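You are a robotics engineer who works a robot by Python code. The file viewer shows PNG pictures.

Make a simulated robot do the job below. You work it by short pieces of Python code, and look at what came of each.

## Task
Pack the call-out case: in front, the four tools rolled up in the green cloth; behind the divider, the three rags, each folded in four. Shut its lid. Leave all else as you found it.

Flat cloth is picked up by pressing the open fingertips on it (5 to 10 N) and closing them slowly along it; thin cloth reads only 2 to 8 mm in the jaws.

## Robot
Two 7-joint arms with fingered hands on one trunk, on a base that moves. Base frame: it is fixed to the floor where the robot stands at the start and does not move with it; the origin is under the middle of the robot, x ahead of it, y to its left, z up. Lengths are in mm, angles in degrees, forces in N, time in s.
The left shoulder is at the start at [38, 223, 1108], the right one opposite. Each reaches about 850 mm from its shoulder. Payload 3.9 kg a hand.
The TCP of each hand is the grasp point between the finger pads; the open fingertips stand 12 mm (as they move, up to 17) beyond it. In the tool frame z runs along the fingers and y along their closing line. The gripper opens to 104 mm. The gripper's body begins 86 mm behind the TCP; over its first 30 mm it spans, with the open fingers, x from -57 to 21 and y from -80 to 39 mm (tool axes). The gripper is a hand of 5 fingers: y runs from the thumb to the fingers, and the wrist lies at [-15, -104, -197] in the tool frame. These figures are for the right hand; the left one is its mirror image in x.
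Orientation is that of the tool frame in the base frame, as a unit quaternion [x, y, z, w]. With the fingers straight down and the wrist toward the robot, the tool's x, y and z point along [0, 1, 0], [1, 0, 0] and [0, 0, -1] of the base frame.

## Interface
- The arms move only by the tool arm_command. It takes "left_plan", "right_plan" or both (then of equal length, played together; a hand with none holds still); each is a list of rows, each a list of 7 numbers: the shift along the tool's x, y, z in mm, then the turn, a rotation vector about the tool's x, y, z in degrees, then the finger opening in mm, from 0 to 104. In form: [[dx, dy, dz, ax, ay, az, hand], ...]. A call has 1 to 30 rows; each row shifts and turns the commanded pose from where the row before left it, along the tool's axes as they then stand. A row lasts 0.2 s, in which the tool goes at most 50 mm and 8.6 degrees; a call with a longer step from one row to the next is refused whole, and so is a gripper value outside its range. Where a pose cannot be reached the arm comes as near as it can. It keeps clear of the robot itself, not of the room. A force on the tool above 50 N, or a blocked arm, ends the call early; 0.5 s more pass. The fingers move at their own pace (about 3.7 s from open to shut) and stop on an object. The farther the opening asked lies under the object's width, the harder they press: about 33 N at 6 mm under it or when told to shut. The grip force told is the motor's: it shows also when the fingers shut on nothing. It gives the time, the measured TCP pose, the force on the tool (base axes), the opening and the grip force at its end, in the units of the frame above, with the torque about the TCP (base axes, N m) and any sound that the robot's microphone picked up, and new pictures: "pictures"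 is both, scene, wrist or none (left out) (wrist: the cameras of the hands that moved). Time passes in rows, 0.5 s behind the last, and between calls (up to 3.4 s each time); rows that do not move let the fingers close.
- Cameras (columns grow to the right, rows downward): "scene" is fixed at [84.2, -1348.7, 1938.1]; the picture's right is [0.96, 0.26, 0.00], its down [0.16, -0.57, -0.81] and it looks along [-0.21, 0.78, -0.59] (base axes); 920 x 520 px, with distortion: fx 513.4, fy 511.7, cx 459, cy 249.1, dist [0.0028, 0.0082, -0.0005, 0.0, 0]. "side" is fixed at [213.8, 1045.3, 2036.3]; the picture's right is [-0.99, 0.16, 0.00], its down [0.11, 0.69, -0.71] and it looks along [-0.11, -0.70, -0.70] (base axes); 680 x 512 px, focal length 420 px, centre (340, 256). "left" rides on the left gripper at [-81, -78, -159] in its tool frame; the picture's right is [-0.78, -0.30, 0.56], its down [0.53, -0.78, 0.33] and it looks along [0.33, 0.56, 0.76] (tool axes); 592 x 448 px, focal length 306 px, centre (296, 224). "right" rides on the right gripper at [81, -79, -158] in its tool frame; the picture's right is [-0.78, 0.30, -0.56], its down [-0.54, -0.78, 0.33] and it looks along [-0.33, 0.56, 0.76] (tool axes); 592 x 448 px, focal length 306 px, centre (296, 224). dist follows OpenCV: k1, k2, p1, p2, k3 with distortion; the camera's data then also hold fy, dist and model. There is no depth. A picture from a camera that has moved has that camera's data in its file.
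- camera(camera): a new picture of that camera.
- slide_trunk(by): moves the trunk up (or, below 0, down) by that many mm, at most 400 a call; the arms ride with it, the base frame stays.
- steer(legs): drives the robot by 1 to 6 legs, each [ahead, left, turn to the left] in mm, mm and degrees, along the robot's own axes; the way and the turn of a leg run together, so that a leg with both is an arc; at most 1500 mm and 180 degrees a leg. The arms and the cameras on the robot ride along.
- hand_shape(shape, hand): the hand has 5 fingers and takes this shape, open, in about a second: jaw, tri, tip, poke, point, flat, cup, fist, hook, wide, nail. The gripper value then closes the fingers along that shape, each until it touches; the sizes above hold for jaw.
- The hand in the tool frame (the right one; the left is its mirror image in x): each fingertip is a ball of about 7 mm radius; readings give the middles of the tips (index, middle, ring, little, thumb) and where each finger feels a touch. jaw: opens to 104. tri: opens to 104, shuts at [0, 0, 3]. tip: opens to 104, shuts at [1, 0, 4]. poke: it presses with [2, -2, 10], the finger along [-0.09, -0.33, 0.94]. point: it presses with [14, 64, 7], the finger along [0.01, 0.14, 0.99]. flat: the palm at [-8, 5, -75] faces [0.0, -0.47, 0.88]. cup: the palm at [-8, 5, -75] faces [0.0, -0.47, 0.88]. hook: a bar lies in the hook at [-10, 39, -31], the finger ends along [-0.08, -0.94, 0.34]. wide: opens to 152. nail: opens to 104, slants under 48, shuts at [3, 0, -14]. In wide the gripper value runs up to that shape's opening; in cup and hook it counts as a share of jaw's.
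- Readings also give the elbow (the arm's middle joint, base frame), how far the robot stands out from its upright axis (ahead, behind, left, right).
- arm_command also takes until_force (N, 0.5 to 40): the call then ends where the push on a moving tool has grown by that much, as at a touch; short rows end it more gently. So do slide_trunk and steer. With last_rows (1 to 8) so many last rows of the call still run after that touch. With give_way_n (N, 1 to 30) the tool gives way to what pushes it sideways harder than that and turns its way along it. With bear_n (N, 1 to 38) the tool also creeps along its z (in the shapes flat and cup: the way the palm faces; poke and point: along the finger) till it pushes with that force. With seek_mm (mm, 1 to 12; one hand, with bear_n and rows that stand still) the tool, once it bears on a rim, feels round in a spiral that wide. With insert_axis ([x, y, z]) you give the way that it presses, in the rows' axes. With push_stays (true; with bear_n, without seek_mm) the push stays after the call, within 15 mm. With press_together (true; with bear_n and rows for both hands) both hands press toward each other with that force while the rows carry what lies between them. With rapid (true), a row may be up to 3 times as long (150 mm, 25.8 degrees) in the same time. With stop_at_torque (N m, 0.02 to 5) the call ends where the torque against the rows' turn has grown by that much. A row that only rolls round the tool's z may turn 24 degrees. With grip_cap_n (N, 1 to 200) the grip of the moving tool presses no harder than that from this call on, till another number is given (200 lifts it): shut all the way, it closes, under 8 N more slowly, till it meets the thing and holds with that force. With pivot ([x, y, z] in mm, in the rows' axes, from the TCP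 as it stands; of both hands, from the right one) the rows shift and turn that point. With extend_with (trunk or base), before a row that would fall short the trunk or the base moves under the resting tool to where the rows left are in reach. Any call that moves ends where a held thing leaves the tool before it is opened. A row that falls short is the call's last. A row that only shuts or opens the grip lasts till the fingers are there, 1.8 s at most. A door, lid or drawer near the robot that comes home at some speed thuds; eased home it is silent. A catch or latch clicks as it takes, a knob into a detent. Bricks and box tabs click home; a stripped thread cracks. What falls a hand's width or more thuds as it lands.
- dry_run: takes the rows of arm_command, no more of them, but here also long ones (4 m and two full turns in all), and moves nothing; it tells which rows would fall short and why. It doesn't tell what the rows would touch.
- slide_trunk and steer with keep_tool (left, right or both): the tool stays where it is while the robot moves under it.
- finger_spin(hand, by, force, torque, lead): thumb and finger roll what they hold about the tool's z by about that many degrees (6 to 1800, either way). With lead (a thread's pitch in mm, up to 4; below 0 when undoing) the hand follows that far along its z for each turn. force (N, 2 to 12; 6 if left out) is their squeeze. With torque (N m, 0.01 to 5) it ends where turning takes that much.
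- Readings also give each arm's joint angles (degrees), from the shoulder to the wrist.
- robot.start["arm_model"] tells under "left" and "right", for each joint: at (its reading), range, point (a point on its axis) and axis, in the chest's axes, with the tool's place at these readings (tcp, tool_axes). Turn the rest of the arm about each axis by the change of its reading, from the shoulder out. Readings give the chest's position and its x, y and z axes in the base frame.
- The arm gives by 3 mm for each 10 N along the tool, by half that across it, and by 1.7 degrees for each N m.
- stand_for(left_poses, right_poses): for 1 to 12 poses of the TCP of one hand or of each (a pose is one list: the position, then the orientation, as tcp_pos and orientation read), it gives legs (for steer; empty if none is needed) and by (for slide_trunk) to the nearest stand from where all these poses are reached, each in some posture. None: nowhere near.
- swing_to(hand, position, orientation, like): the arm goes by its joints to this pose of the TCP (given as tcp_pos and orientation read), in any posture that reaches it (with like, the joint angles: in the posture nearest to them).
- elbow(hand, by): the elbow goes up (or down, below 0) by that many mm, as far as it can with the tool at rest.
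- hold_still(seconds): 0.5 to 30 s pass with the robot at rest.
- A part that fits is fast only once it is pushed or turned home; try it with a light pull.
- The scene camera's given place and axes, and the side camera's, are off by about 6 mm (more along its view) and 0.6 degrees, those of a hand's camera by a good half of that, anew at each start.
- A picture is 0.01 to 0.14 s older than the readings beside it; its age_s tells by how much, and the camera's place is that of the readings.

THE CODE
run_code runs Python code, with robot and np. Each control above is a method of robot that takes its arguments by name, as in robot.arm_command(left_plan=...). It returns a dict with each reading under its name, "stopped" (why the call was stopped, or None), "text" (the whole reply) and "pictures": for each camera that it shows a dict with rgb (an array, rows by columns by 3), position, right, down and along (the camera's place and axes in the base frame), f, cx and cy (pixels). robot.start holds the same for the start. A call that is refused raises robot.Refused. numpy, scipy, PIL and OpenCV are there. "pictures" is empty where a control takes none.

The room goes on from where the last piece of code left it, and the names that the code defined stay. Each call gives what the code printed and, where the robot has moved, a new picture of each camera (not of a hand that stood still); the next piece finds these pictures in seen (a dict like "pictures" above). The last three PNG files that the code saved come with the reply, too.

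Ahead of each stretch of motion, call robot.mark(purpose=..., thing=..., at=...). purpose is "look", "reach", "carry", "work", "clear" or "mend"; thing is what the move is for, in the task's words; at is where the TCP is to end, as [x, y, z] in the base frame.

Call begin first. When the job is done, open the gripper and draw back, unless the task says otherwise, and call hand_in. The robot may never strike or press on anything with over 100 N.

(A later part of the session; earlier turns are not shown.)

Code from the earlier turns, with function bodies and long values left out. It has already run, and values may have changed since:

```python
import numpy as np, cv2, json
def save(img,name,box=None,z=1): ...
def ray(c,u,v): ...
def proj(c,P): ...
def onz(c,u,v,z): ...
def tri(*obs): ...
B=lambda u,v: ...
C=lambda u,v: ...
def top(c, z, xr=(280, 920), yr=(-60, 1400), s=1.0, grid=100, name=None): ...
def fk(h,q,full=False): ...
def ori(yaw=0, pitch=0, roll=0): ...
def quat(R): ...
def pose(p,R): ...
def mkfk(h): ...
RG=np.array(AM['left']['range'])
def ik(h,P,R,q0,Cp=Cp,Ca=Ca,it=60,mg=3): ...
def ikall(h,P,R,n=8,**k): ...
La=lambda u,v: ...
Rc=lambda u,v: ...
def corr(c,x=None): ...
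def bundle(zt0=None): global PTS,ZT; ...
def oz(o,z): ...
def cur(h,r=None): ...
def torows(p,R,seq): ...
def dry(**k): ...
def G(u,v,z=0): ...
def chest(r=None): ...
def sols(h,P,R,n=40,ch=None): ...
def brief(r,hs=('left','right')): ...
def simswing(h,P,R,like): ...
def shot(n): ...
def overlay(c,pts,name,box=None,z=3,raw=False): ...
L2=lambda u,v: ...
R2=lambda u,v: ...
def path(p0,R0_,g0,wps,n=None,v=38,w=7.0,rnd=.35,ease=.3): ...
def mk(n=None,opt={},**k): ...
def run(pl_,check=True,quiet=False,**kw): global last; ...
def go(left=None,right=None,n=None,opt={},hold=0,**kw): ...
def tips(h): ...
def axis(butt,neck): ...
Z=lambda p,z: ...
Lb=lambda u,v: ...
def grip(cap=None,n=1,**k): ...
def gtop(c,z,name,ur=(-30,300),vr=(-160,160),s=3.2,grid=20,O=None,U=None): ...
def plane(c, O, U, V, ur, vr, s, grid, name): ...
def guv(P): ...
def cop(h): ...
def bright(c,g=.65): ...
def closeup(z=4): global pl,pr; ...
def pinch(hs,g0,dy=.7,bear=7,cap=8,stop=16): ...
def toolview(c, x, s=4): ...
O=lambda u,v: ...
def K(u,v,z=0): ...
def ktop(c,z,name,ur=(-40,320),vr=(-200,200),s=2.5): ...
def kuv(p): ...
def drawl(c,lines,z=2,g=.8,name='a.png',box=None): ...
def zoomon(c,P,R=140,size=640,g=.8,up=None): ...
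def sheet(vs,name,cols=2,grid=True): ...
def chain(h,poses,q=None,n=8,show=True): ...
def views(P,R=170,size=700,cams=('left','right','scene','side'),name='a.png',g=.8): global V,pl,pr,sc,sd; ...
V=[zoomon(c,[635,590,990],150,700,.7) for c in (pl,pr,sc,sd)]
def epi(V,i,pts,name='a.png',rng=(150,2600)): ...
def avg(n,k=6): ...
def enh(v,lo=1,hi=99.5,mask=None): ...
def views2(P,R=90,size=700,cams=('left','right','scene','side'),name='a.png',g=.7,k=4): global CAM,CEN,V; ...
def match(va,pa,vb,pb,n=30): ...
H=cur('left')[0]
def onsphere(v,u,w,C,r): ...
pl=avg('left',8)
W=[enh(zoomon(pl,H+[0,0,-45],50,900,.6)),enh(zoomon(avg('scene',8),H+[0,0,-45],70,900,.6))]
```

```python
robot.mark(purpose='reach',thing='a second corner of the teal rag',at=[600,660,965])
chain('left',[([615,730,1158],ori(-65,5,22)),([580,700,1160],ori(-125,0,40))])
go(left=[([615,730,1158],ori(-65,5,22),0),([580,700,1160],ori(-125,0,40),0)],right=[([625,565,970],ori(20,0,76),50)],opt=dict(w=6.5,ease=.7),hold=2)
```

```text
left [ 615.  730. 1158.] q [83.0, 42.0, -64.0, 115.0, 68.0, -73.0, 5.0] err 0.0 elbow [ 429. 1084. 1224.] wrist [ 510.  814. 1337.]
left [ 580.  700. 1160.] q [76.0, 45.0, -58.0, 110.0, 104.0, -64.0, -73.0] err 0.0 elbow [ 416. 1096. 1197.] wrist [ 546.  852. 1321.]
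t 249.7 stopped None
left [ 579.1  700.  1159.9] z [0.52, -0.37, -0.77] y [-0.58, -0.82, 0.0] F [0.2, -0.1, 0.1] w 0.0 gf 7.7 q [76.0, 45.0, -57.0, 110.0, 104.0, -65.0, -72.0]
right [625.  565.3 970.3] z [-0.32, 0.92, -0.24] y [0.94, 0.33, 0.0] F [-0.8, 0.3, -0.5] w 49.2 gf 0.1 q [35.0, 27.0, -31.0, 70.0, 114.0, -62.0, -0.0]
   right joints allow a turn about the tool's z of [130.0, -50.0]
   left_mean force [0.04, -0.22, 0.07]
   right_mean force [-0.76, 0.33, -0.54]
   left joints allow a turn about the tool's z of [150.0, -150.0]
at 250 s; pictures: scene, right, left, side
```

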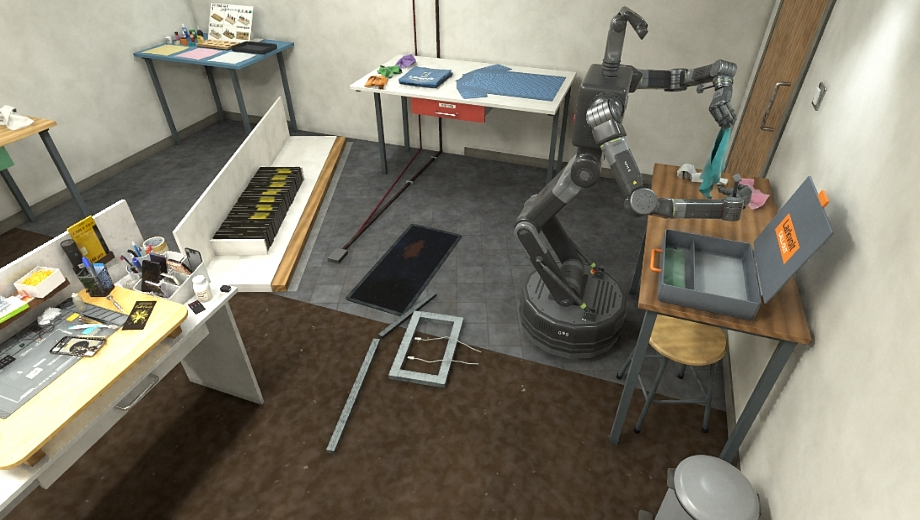

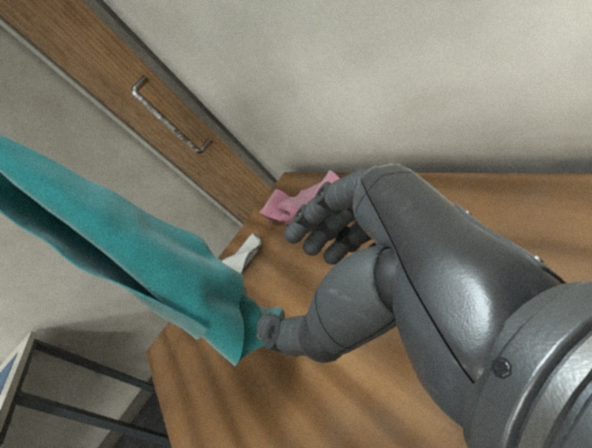

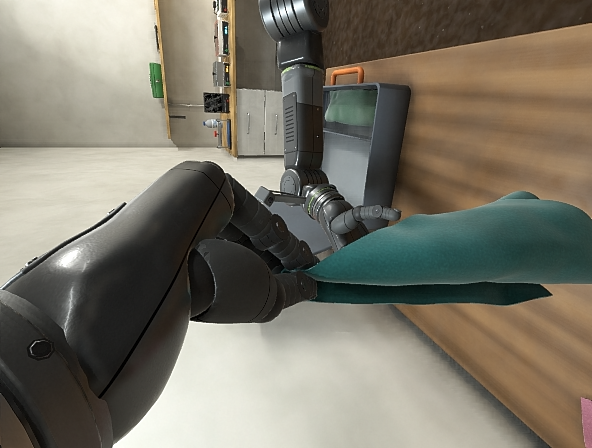

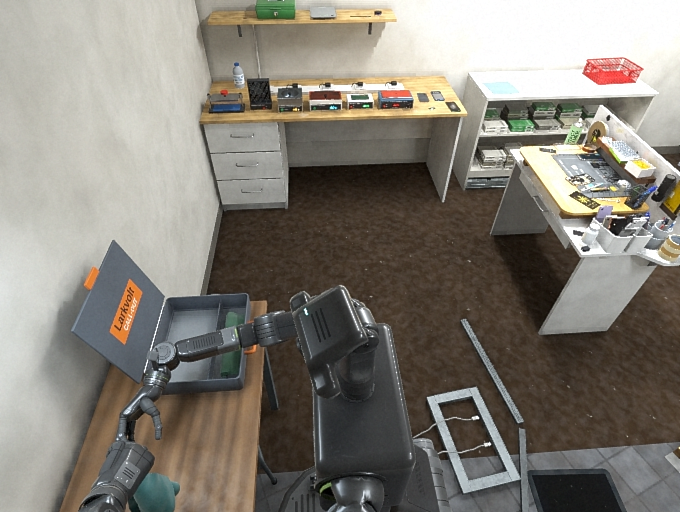

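```python
views2([580,700,985],170,k=3,g=.6)
```

```text
at 251 s; pictures: a.png
```

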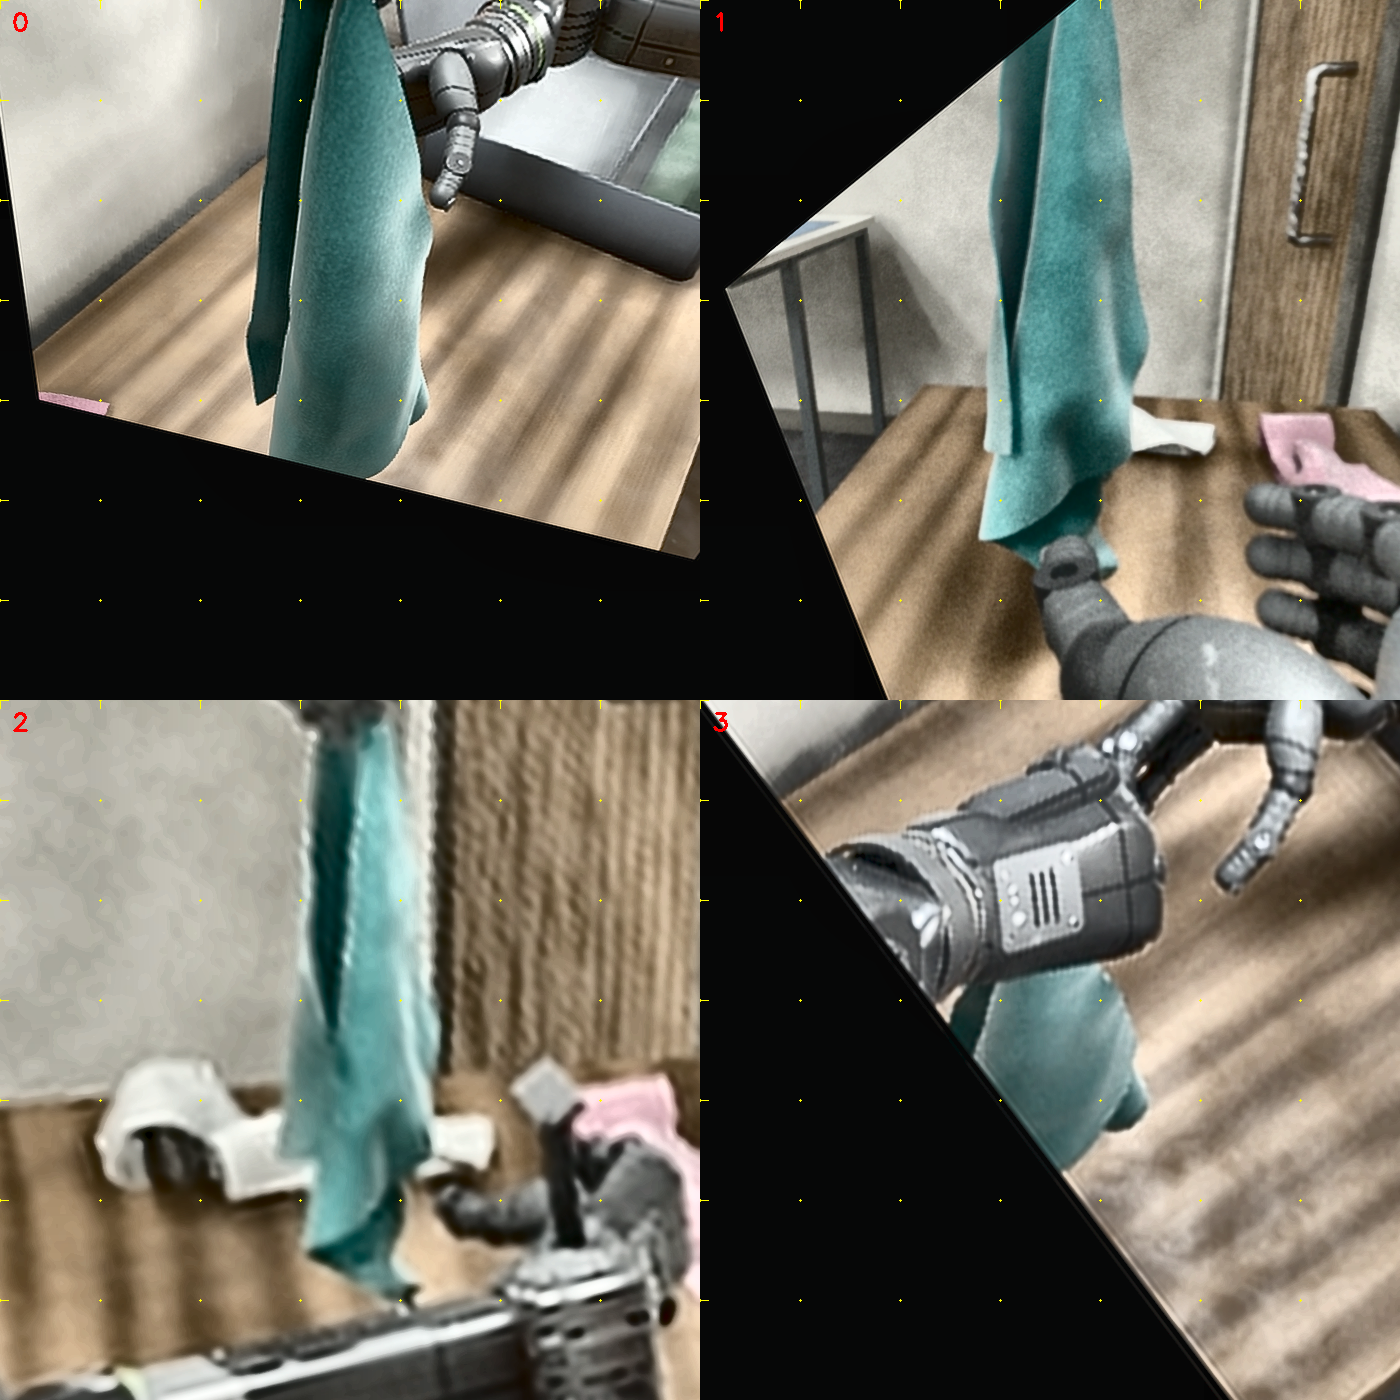

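```python
views2([565,690,950],70,size=800,k=10,g=.6)
for c in CAM:print(c,corr(CAM[c])['position'])
```

```text
left [ 492.5  858.1 1229.7]
right [ 595.1  410.8 1090.6]
scene [   85.1 -1345.9  1936.6]
side [ 213.9 1048.9 2036.9]
at 251 s; pictures: a.png
```

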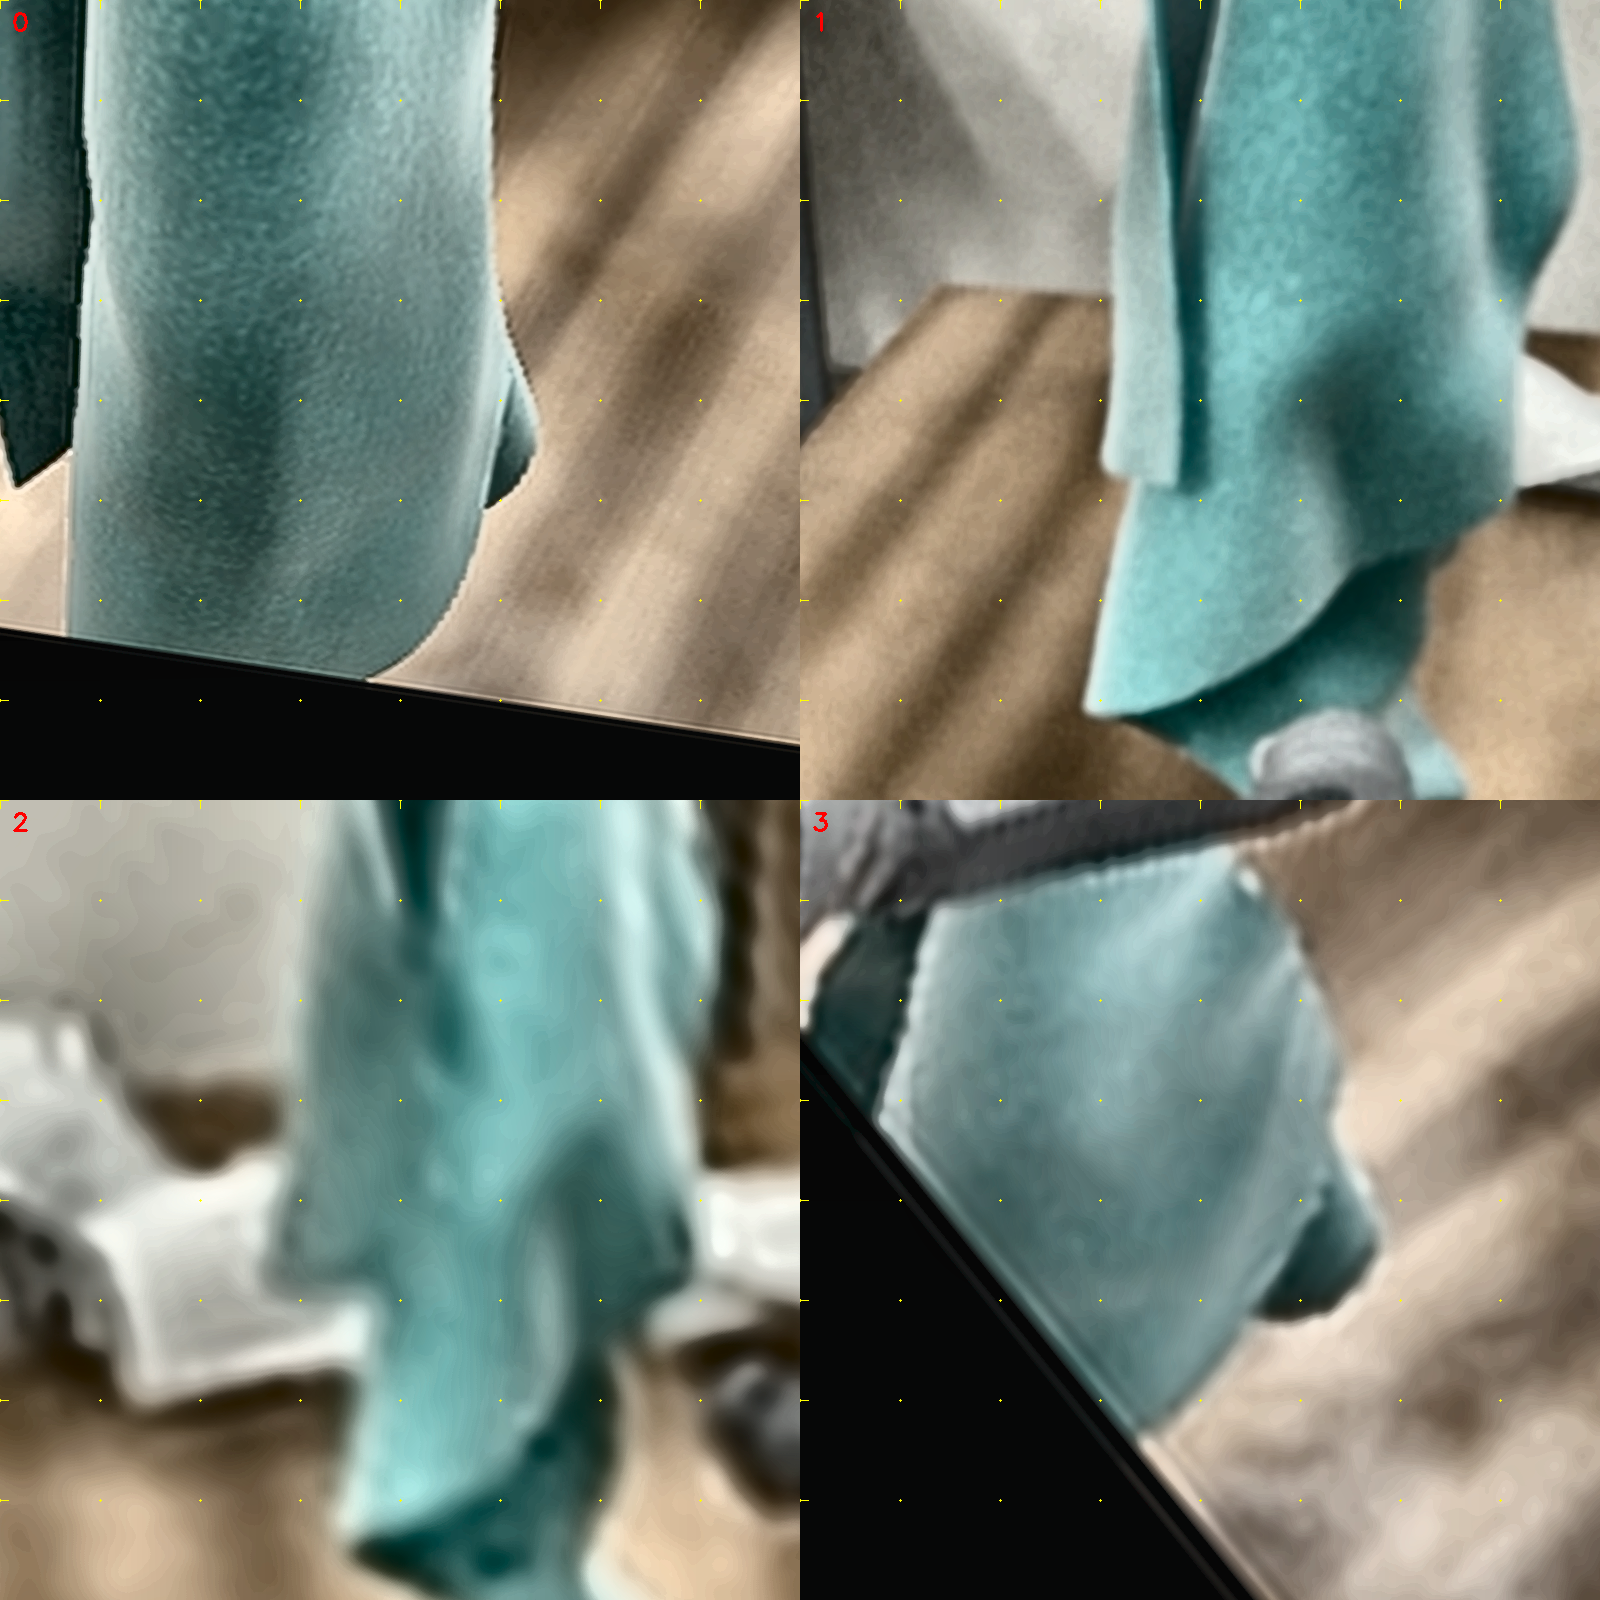

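```python
print('flap fold',tri((V[0],535,450),(V[1],305,470),(V[2],268,470),(V[3],580,445)))
print('t4half fold',tri((V[1],288,712),(V[2],345,740)))
Eb=match(V[1],[(400,700),(480,650),(530,590),(620,550),(712,495)],V[2],[(345,740),(480,690),(560,600),(600,540),(690,480)])
H=cur('left')[0]
for r in (205,215,225):
    o,d=ray(V[1],378,484);b=d@(o-H);c=(o-H)@(o-H)-r*r
    print(r,[np.round(o+d*(-b+s*np.sqrt(b*b-c))) for s in (-1,1)] if b*b>c else None, onsphere(V[0],18,487,H,r))
epi(V,0,[(1,378,484),(0,18,487),(1,375,200),(0,490,505)],name='a.png')
```

```text
flap fold (array([542.2, 678.9, 941.5]), [5.4, 7.4, 4.1, 8.1])
t4half fold (array([548.4, 664.5, 899.1]), [1.3, 1.3])
(400, 700) [566. 677. 895.] [0.0, 0.0] [424. 711.]
(480, 650) [576. 766. 847.] [0.0, 0.0] [364. 733.]
(530, 590) [590. 646. 940.] [0.0, 0.0] [599. 542.]
(620, 550) [604. 656. 943.] [0.0, 0.0] [662. 499.]
(712, 495) [623. 717. 917.] [1.9, 1.9] [687. 482.]
205 [array([575., 573., 999.]), array([569., 626., 969.])] [612.7 736.9 961.1]
215 [array([ 580.,  538., 1019.]), array([564., 662., 949.])] [617.3 732.3 950.8]
225 [array([ 582.,  515., 1032.]), array([562., 684., 936.])] [621.8 727.8 940.7]
at 251 s; pictures: a.png
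```

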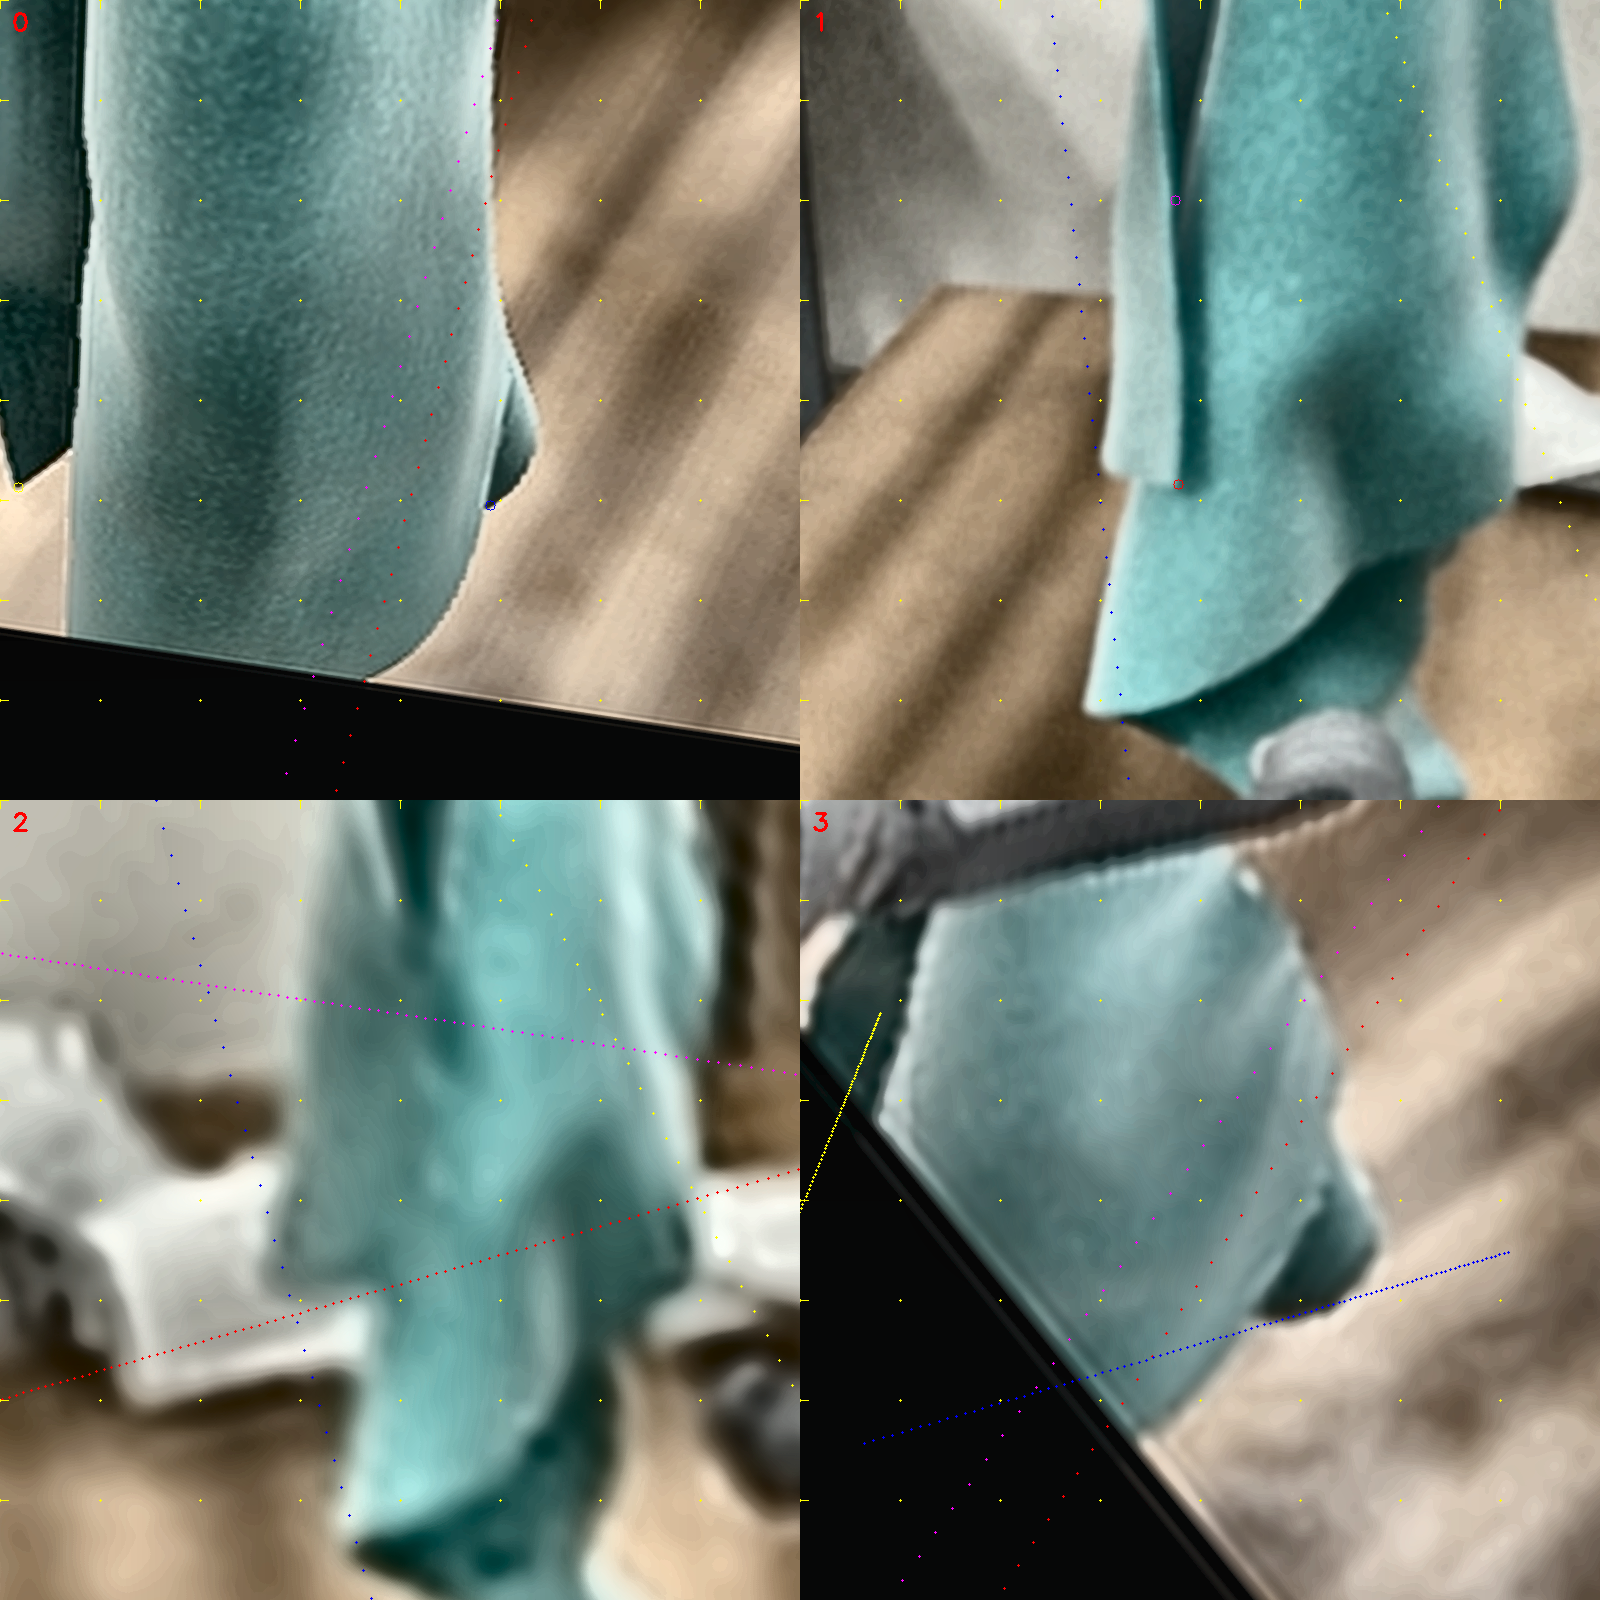

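```python
def marg(q): return float(np.min(np.minimum(q-RG[:,0],RG[:,1]-q)))
for P in ([640,760,1120],[680,720,1120],[680,800,1120]):
  for yw,pt,rl in ((25,10,5),(40,10,5),(40,0,5),(55,0,0)):
    q=chain('left',[([615,730,1150],ori(-50,5,15)),(P,ori(yw,pt,rl))],show=False);_,e=ik('left',P,ori(yw,pt,rl),q,**chest())
    print('L',P,yw,pt,rl,np.round(q),round(e,1))
for P in ([600,720,925],[640,690,925],[640,760,925]):
  for yw,rl in ((-30,72),(-45,70),(-60,68)):
    q=chain('right',[([580,600,950],ori(-10,0,66)),(P,ori(yw,0,rl))],show=False);_,e=ik('right',P,ori(yw,0,rl),q,**chest())
    print('R',P,yw,rl,np.round(q),round(e,1))
print('final')
chain('left',[([600,740,1100],ori(-50,5,15)),([510,660,1070],ori(-90,0,35)),([510,660,830],ori(-90,0,35)),([510,780,830],ori(-90,0,35)),([510,560,830],ori(-90,0,35))])
chain('right',[([650,620,1000],ori(30,0,50)),([710,650,1070],ori(85,0,0)),([710,650,830],ori(85,0,0)),([710,770,830],ori(85,0,0)),([710,550,830],ori(85,0,0))])
```

```text
L [640, 760, 1120] 25 10 5 [  94.   26.  -85.  106.   50. -112.   98.] 0.1
L [640, 760, 1120] 40 10 5 [ 105.   20.  -99.   98.   64. -112.  114.] 0.0
L [640, 760, 1120] 40 0 5 [ 100.   23.  -90.   94.   66. -112.  108.] 0.0
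L [640, 760, 1120] 55 0 0 [ 104.   21.  -95.   92.   73. -112.  124.] 0.0
L [680, 720, 1120] 25 10 5 [  89.   17.  -79.   92.   41. -112.   89.] 0.0
L [680, 720, 1120] 40 10 5 [ 100.   12.  -94.   83.   57. -112.  106.] 0.1
L [680, 720, 1120] 40 0 5 [  96.   14.  -85.   79.   59. -112.  100.] 0.0
L [680, 720, 1120] 55 0 0 [ 100.   12.  -92.   76.   67. -112.  117.] 0.0
L [680, 800, 1120] 25 10 5 [  84.   29.  -72.  101.   38. -112.   82.] 0.0
L [680, 800, 1120] 40 10 5 [  98.   25.  -91.   94.   53. -112.  102.] 0.1
L [680, 800, 1120] 40 0 5 [  94.   26.  -83.   89.   57. -112.   96.] 0.0
L [680, 800, 1120] 55 0 0 [  99.   25.  -90.   87.   64. -112.  114.] 0.0
R [600, 720, 925] -30 72 [ -2.  -8. -25. 102.  -2. -28.  72.] 0.0
R [600, 720, 925] -45 70 [ -9. -20. -25. 101. -40. -28.  96.] 0.0
R [600, 720, 925] -60 68 [ -5. -20. -35.  96. -71. -46. 129.] 0.3
R [640, 690, 925] -30 72 [  5.  -4. -23.  97.   5. -28.  72.] 0.0
R [640, 690, 925] -45 70 [ -2. -20. -18.  98. -28. -27.  85.] 0.1
R [640, 690, 925] -60 68 [ -0. -20. -28.  93. -64. -42. 124.] 0.2
R [640, 760, 925] -30 72 [  4. -15. -24.  91.  -6. -25.  73.] 0.0
R [640, 760, 925] -45 70 [  2. -20. -30.  89. -50. -32. 112.] 0.0
R [640, 760, 925] -60 68 [  8. -20. -41.  82. -69. -54. 138.] 0.0
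final
left [ 600.  740. 1100.] q [77.0, 44.0, -67.0, 120.0, 57.0, -75.0, 24.0] err 0.1 elbow [ 421. 1090. 1198.] wrist [ 494.  809. 1285.]
left [ 510.  660. 1070.] q [76.0, 38.0, -77.0, 134.0, 49.0, -67.0, 1.0] err 0.0 elbow [ 438. 1061. 1185.] wrist [ 409.  764. 1240.]
left [510. 660. 830.] q [47.0, 37.0, -90.0, 115.0, 11.0, -44.0, 2.0] err 0.0 elbow [ 374. 1060. 1057.] wrist [ 409.  764. 1000.]
left [510. 780. 830.] q [48.0, 58.0, -92.0, 120.0, 12.0, -28.0, -1.0] err 0.0 elbow [ 322. 1151. 1114.] wrist [ 409.  884. 1000.]
left [510. 560. 830.] q [48.0, 19.0, -90.0, 104.0, 11.0, -51.0, 3.0] err 0.0 elbow [ 398.  966. 1031.] wrist [ 409.  664. 1000.]
right [ 650.  620. 1000.] q [53.0, 24.0, -45.0, 72.0, 95.0, -64.0, 6.0] err 0.0 elbow [ 363.  315. 1069.] wrist [ 640.  429. 1115.]
right [ 710.  650. 1070.] q [81.0, 4.0, -55.0, 43.0, 88.0, -84.0, -55.0] err 0.0 elbow [ 447.  423. 1201.] wrist [ 716.  545. 1267.]
right [710. 650. 830.] q [68.0, -11.0, -55.0, 5.0, 89.0, -65.0, -89.0] err 5.1 elbow [ 428.  506. 1137.] wrist [ 709.  546. 1029.]
right [710. 770. 830.] q [67.0, -20.0, -66.0, 7.0, 94.0, -54.0, -79.0] err 27.2 elbow [ 413.  559. 1134.] wrist [ 681.  657. 1032.]
right [710. 550. 830.] q [69.0, -1.0, -63.0, 7.0, 100.0, -71.0, -95.0] err 56.3 elbow [ 431.  449. 1132.] wrist [ 715.  445. 1027.]
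at 251 s; pictures: none, as the robot has not moved
```

```python
chain('left',[([610,700,1160],ori(-108,0,95))])
chain('right',[([580,585,965],ori(5,0,76)),([575,680,960],ori(5,0,76))])
go(left=[([610,700,1160],ori(-108,0,95),0)],right=[([585,580,968],ori(8,0,76),50)],opt=dict(w=6.5,ease=.7),hold=2)
```

```text
left [ 610.  700. 1160.] q [35.0, 47.0, -44.0, 129.0, 26.0, -19.0, -59.0] err 0.2 elbow [ 323. 1117. 1063.] wrist [ 454.  860. 1158.]
right [580. 585. 965.] q [19.0, 35.0, -31.0, 96.0, 103.0, -36.0, 16.0] err 0.0 elbow [212. 268. 989.] wrist [493. 382. 998.]
right [575. 680. 960.] q [23.0, 27.0, -42.0, 98.0, 84.0, -27.0, 31.0] err 0.0 elbow [238. 306. 975.] wrist [488. 477. 993.]
t 253.4 stopped None
left [ 610.5  700.3 1159.8] z [0.95, -0.31, 0.09] y [-0.31, -0.95, 0.0] F [-0.3, -0.3, -0.1] w 0.0 gf 8.0 q [34.0, 47.0, -43.0, 128.0, 27.0, -19.0, -61.0]
right [584.2 579.7 968.4] z [-0.14, 0.96, -0.24] y [0.99, 0.15, -0.0] F [-0.6, 0.2, -0.5] w 49.2 gf 0.1 q [22.0, 34.0, -31.0, 93.0, 108.0, -41.0, 11.0]
   right joints allow a turn about the tool's z of [160.0, -100.0]
   left_mean force [-0.04, -0.22, 0.09]
   right_mean force [-0.61, 0.01, -0.3]
   left joints allow a turn about the tool's z of [190.0, -110.0]
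at 253 s; pictures: scene, right, left, side
```

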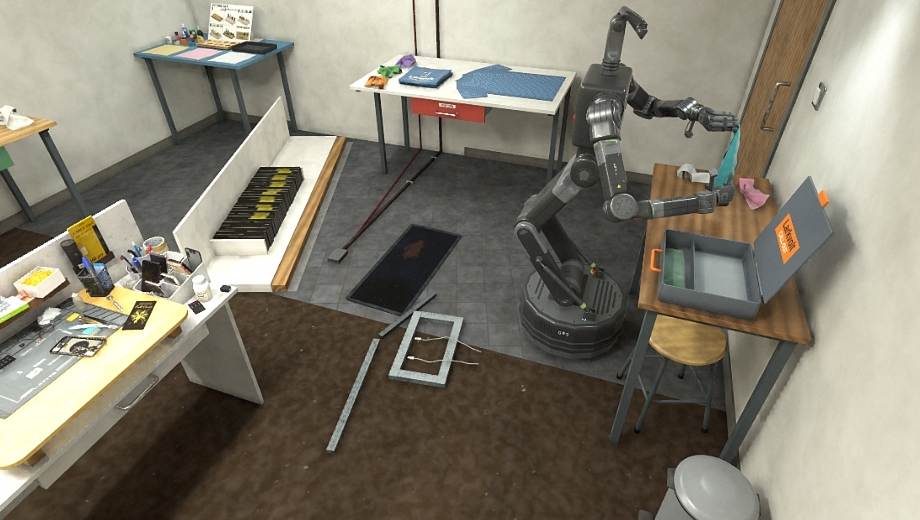

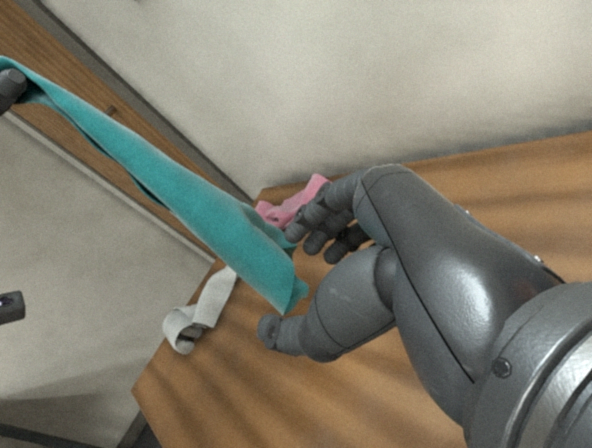

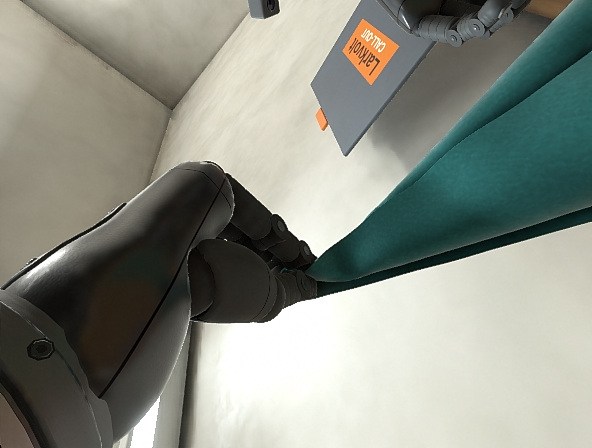

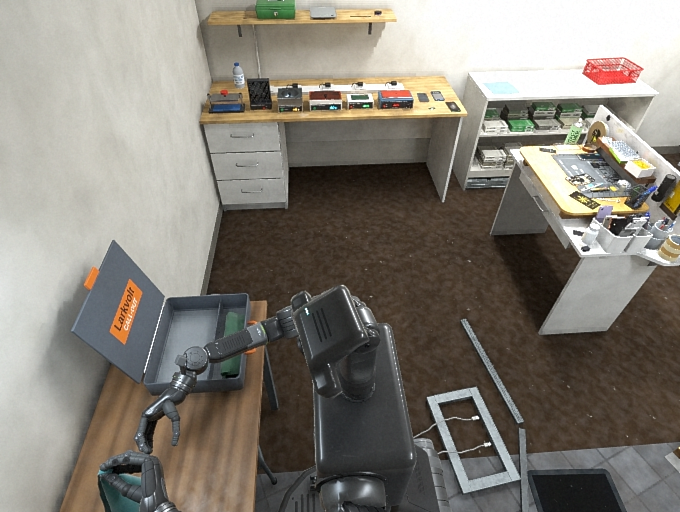

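```python
views2([600,700,970],130,k=4,g=.6)
```

```text
at 256 s; pictures: a.png
```

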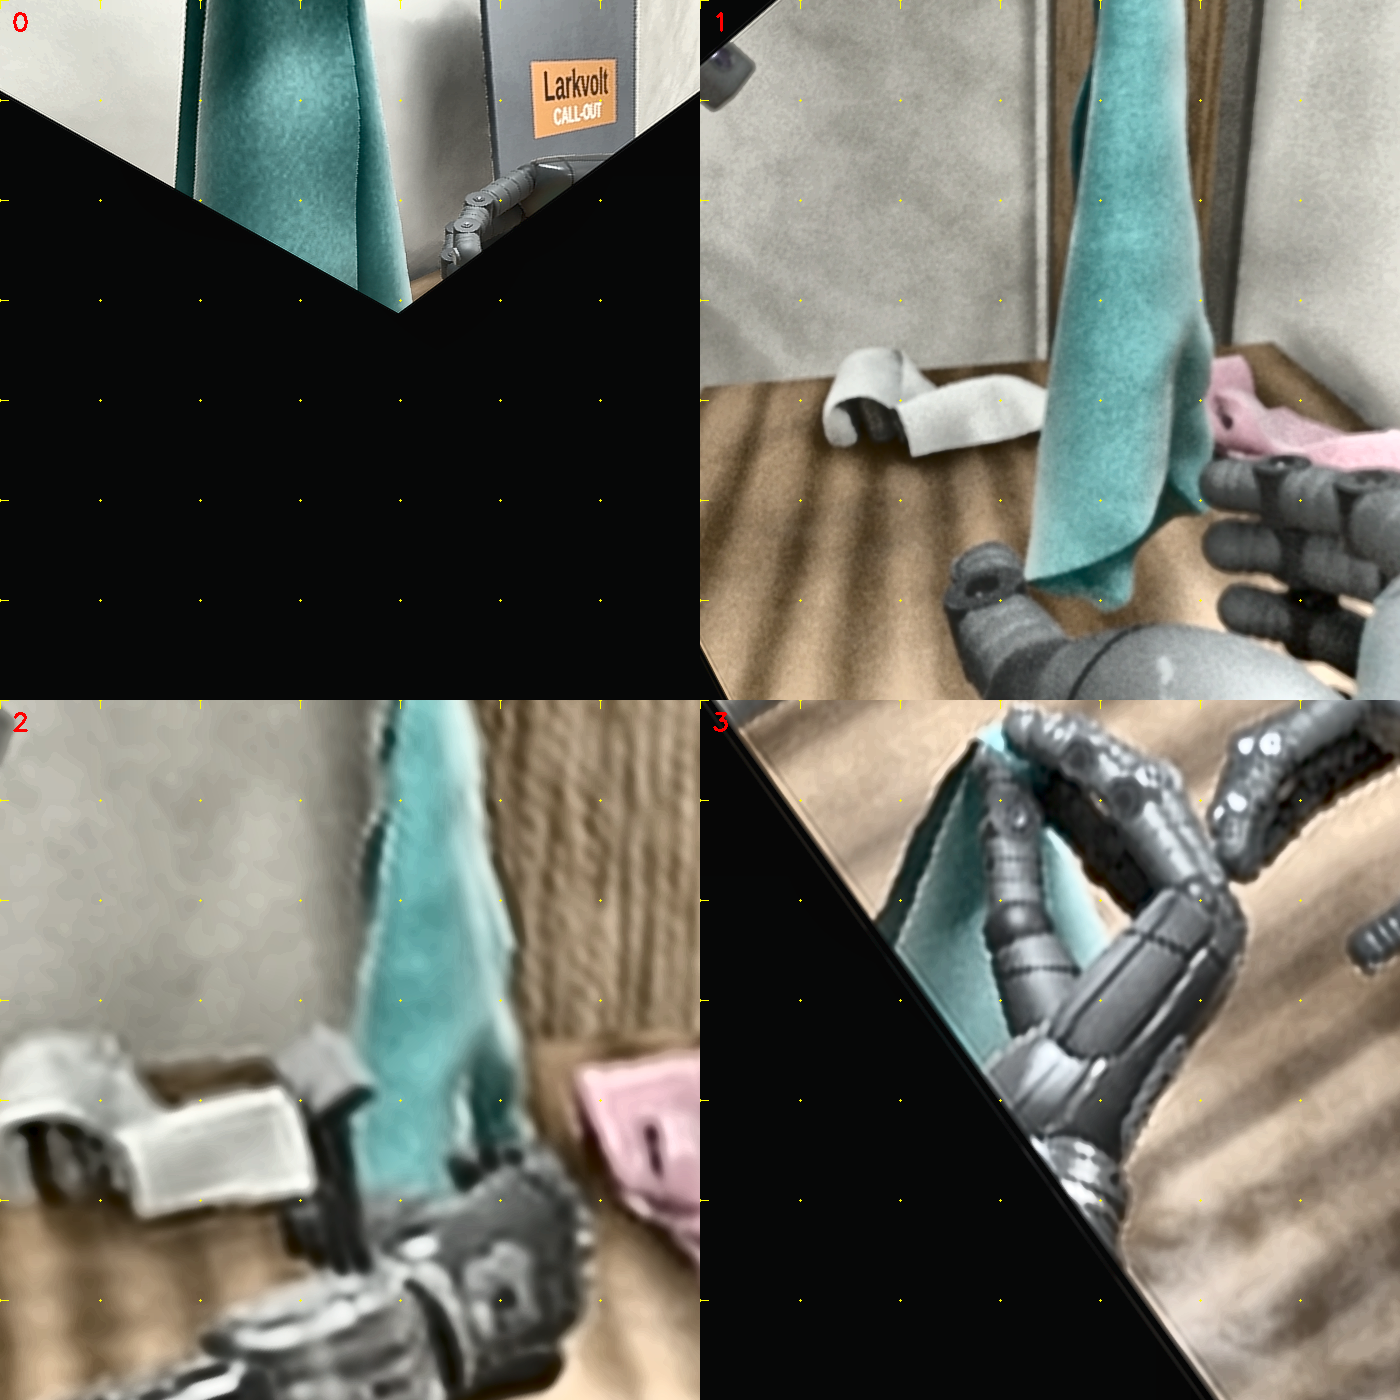

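```python
for P,a in (([680,700,1125],(35,5,-5)),([680,700,1125],(35,15,-15)),([680,700,1125],(50,15,-15))):
    wl=[([620,710,1150],ori(-70,0,50)),([650,710,1135],ori(-15,8,10)),(P,ori(*a))]
    wr=[([570,600,960],ori(-10,0,72)),([570,620,950],ori(-25,0,70)),([590,640,945],ori(-36,0,70))]
    chain('left',wl[:2],show=False);q=chain('left',wl,show=False);print(np.round(q))
    print(dry(left=wl,right=wr)['text'].split('\n')[0])
chain('right',wr+[([645,715,928],ori(-36,0,70))])
print(dry(right=wr+[([645,715,928],ori(-36,0,70))])['text'].split('\n')[0])
print('final poses')
chain('left',[([540,760,1060],ori(-135,0,45)),([480,680,1030],ori(-135,0,45)),([570,770,900],ori(-135,0,45)),([480,680,825],ori(-135,0,45))])
chain('right',[([680,620,1060],ori(45,0,10)),([620,540,1030],ori(45,0,10)),([710,630,900],ori(45,0,10)),([620,540,825],ori(45,20,10))])
chain('left',[([540,760,1060],ori(-135,0,45)),([500,760,1030],ori(-160,0,45)),([600,790,900],ori(-160,0,45)),([480,750,825],ori(-160,-15,45))])
```

```text
[  88.   16.  -75.   90.   44. -112.  101.]
every row is in reach
[  80.   18.  -72.  102.   26. -112.  103.]
every row is in reach
[  98.   13.  -93.   93.   48. -112.  128.]
every row is in reach
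right [570. 600. 960.] q [11.0, 34.0, -32.0, 110.0, 55.0, -24.0, 59.0] err 0.2 elbow [176. 273. 977.] wrist [ 434.  429. 1007.]
right [570. 620. 950.] q [-2.0, 12.0, -21.0, 116.0, 20.0, -35.0, 69.0] err 0.0 elbow [121. 390. 924.] wrist [ 395.  492. 1003.]
right [590. 640. 945.] q [-6.0, -5.0, -19.0, 114.0, 0.0, -35.0, 71.0] err 0.2 elbow [107. 489. 920.] wrist [394. 547. 998.]
right [645. 715. 928.] q [2.0, -17.0, -19.0, 96.0, -10.0, -28.0, 71.0] err 0.0 elbow [157. 555. 936.] wrist [449. 622. 981.]
every row is in reach
final poses
left [ 540.  760. 1060.] q [74.0, 63.0, -78.0, 116.0, 122.0, -49.0, -109.0] err 0.2 elbow [ 341. 1167. 1205.] wrist [ 523.  925. 1210.]
left [ 480.  680. 1030.] q [75.0, 55.0, -87.0, 127.0, 99.0, -35.0, -84.0] err 0.0 elbow [ 379. 1136. 1195.] wrist [ 463.  845. 1180.]
left [570. 770. 900.] q [57.0, 55.0, -81.0, 99.0, 124.0, -43.0, -133.0] err 0.0 elbow [ 349. 1142. 1137.] wrist [ 553.  935. 1050.]
left [480. 680. 825.] q [53.0, 46.0, -95.0, 106.0, 103.0, -21.0, -117.0] err 0.1 elbow [ 366. 1104. 1098.] wrist [463. 845. 975.]
right [ 680.  620. 1060.] q [72.0, 20.0, -58.0, 76.0, 76.0, -73.0, 1.0] err 0.0 elbow [ 415.  332. 1159.] wrist [ 641.  512. 1252.]
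right [ 620.  540. 1030.] q [64.0, 37.0, -55.0, 94.0, 79.0, -72.0, 1.0] err 0.3 elbow [ 354.  251. 1134.] wrist [ 581.  432. 1222.]
right [710. 630. 900.] q [61.0, 12.0, -61.0, 56.0, 74.0, -57.0, -15.0] err 0.0 elbow [ 405.  377. 1098.] wrist [ 671.  522. 1092.]
right [620. 540. 825.] q [34.0, 36.0, -51.0, 81.0, 89.0, -35.0, -39.0] err 0.1 elbow [ 269.  263. 1022.] wrist [539. 390. 969.]
left [ 540.  760. 1060.] q [74.0, 63.0, -78.0, 116.0, 122.0, -49.0, -109.0] err 0.2 elbow [ 341. 1167. 1205.] wrist [ 523.  925. 1210.]
left [ 500.  760. 1030.] q [70.0, 58.0, -76.0, 108.0, 131.0, -68.0, -133.0] err 0.3 elbow [ 360. 1150. 1185.] wrist [ 554.  917. 1180.]
left [600. 790. 900.] q [62.0, 43.0, -79.0, 71.0, 131.0, -77.0, -158.0] err 0.0 elbow [ 399. 1089. 1131.] wrist [ 654.  947. 1050.]
left [480. 750. 825.] q [53.0, 52.0, -89.0, 104.0, 106.0, -44.0, -146.0] err 0.0 elbow [ 349. 1131. 1115.] wrist [494. 892. 997.]
at 256 s; pictures: scene, side
```

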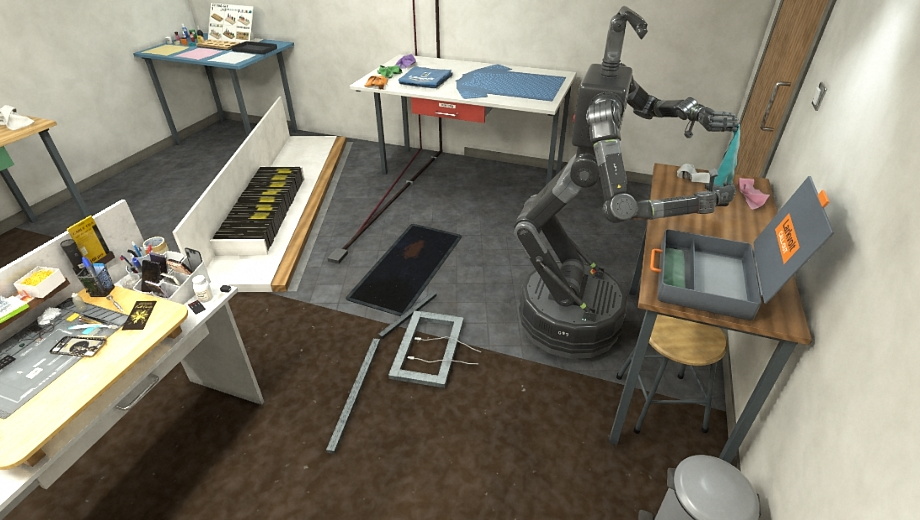

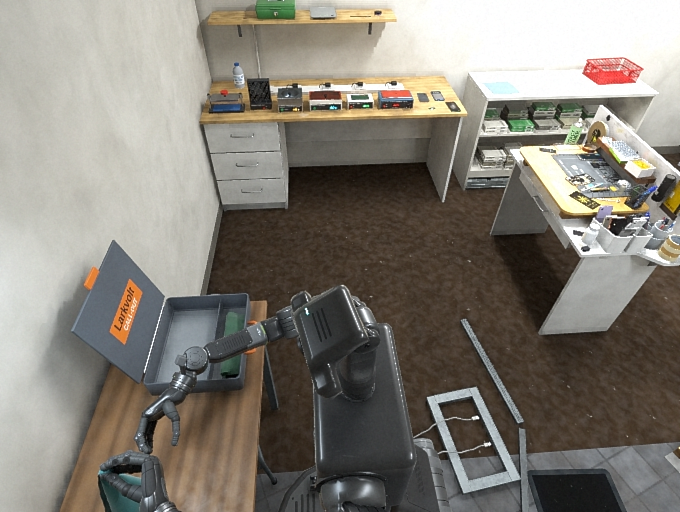

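```python
chain('left',[([650,730,1150],ori(-62,0,80))])
go(left=[([650,730,1150],ori(-62,0,80),0)],right=[([575,600,962],ori(-12,0,72),50)],opt=dict(w=6.5,ease=.5),hold=1,quiet=True)
views2([645,725,970],130,k=2,g=.6)
```

```text
left [ 650.  730. 1150.] q [31.0, 8.0, -37.0, 126.0, -20.0, -77.0, -51.0] err 0.1 elbow [342. 914. 974.] wrist [ 432.  732. 1199.]
at 259 s; pictures: scene, right, left, side, a.png
```

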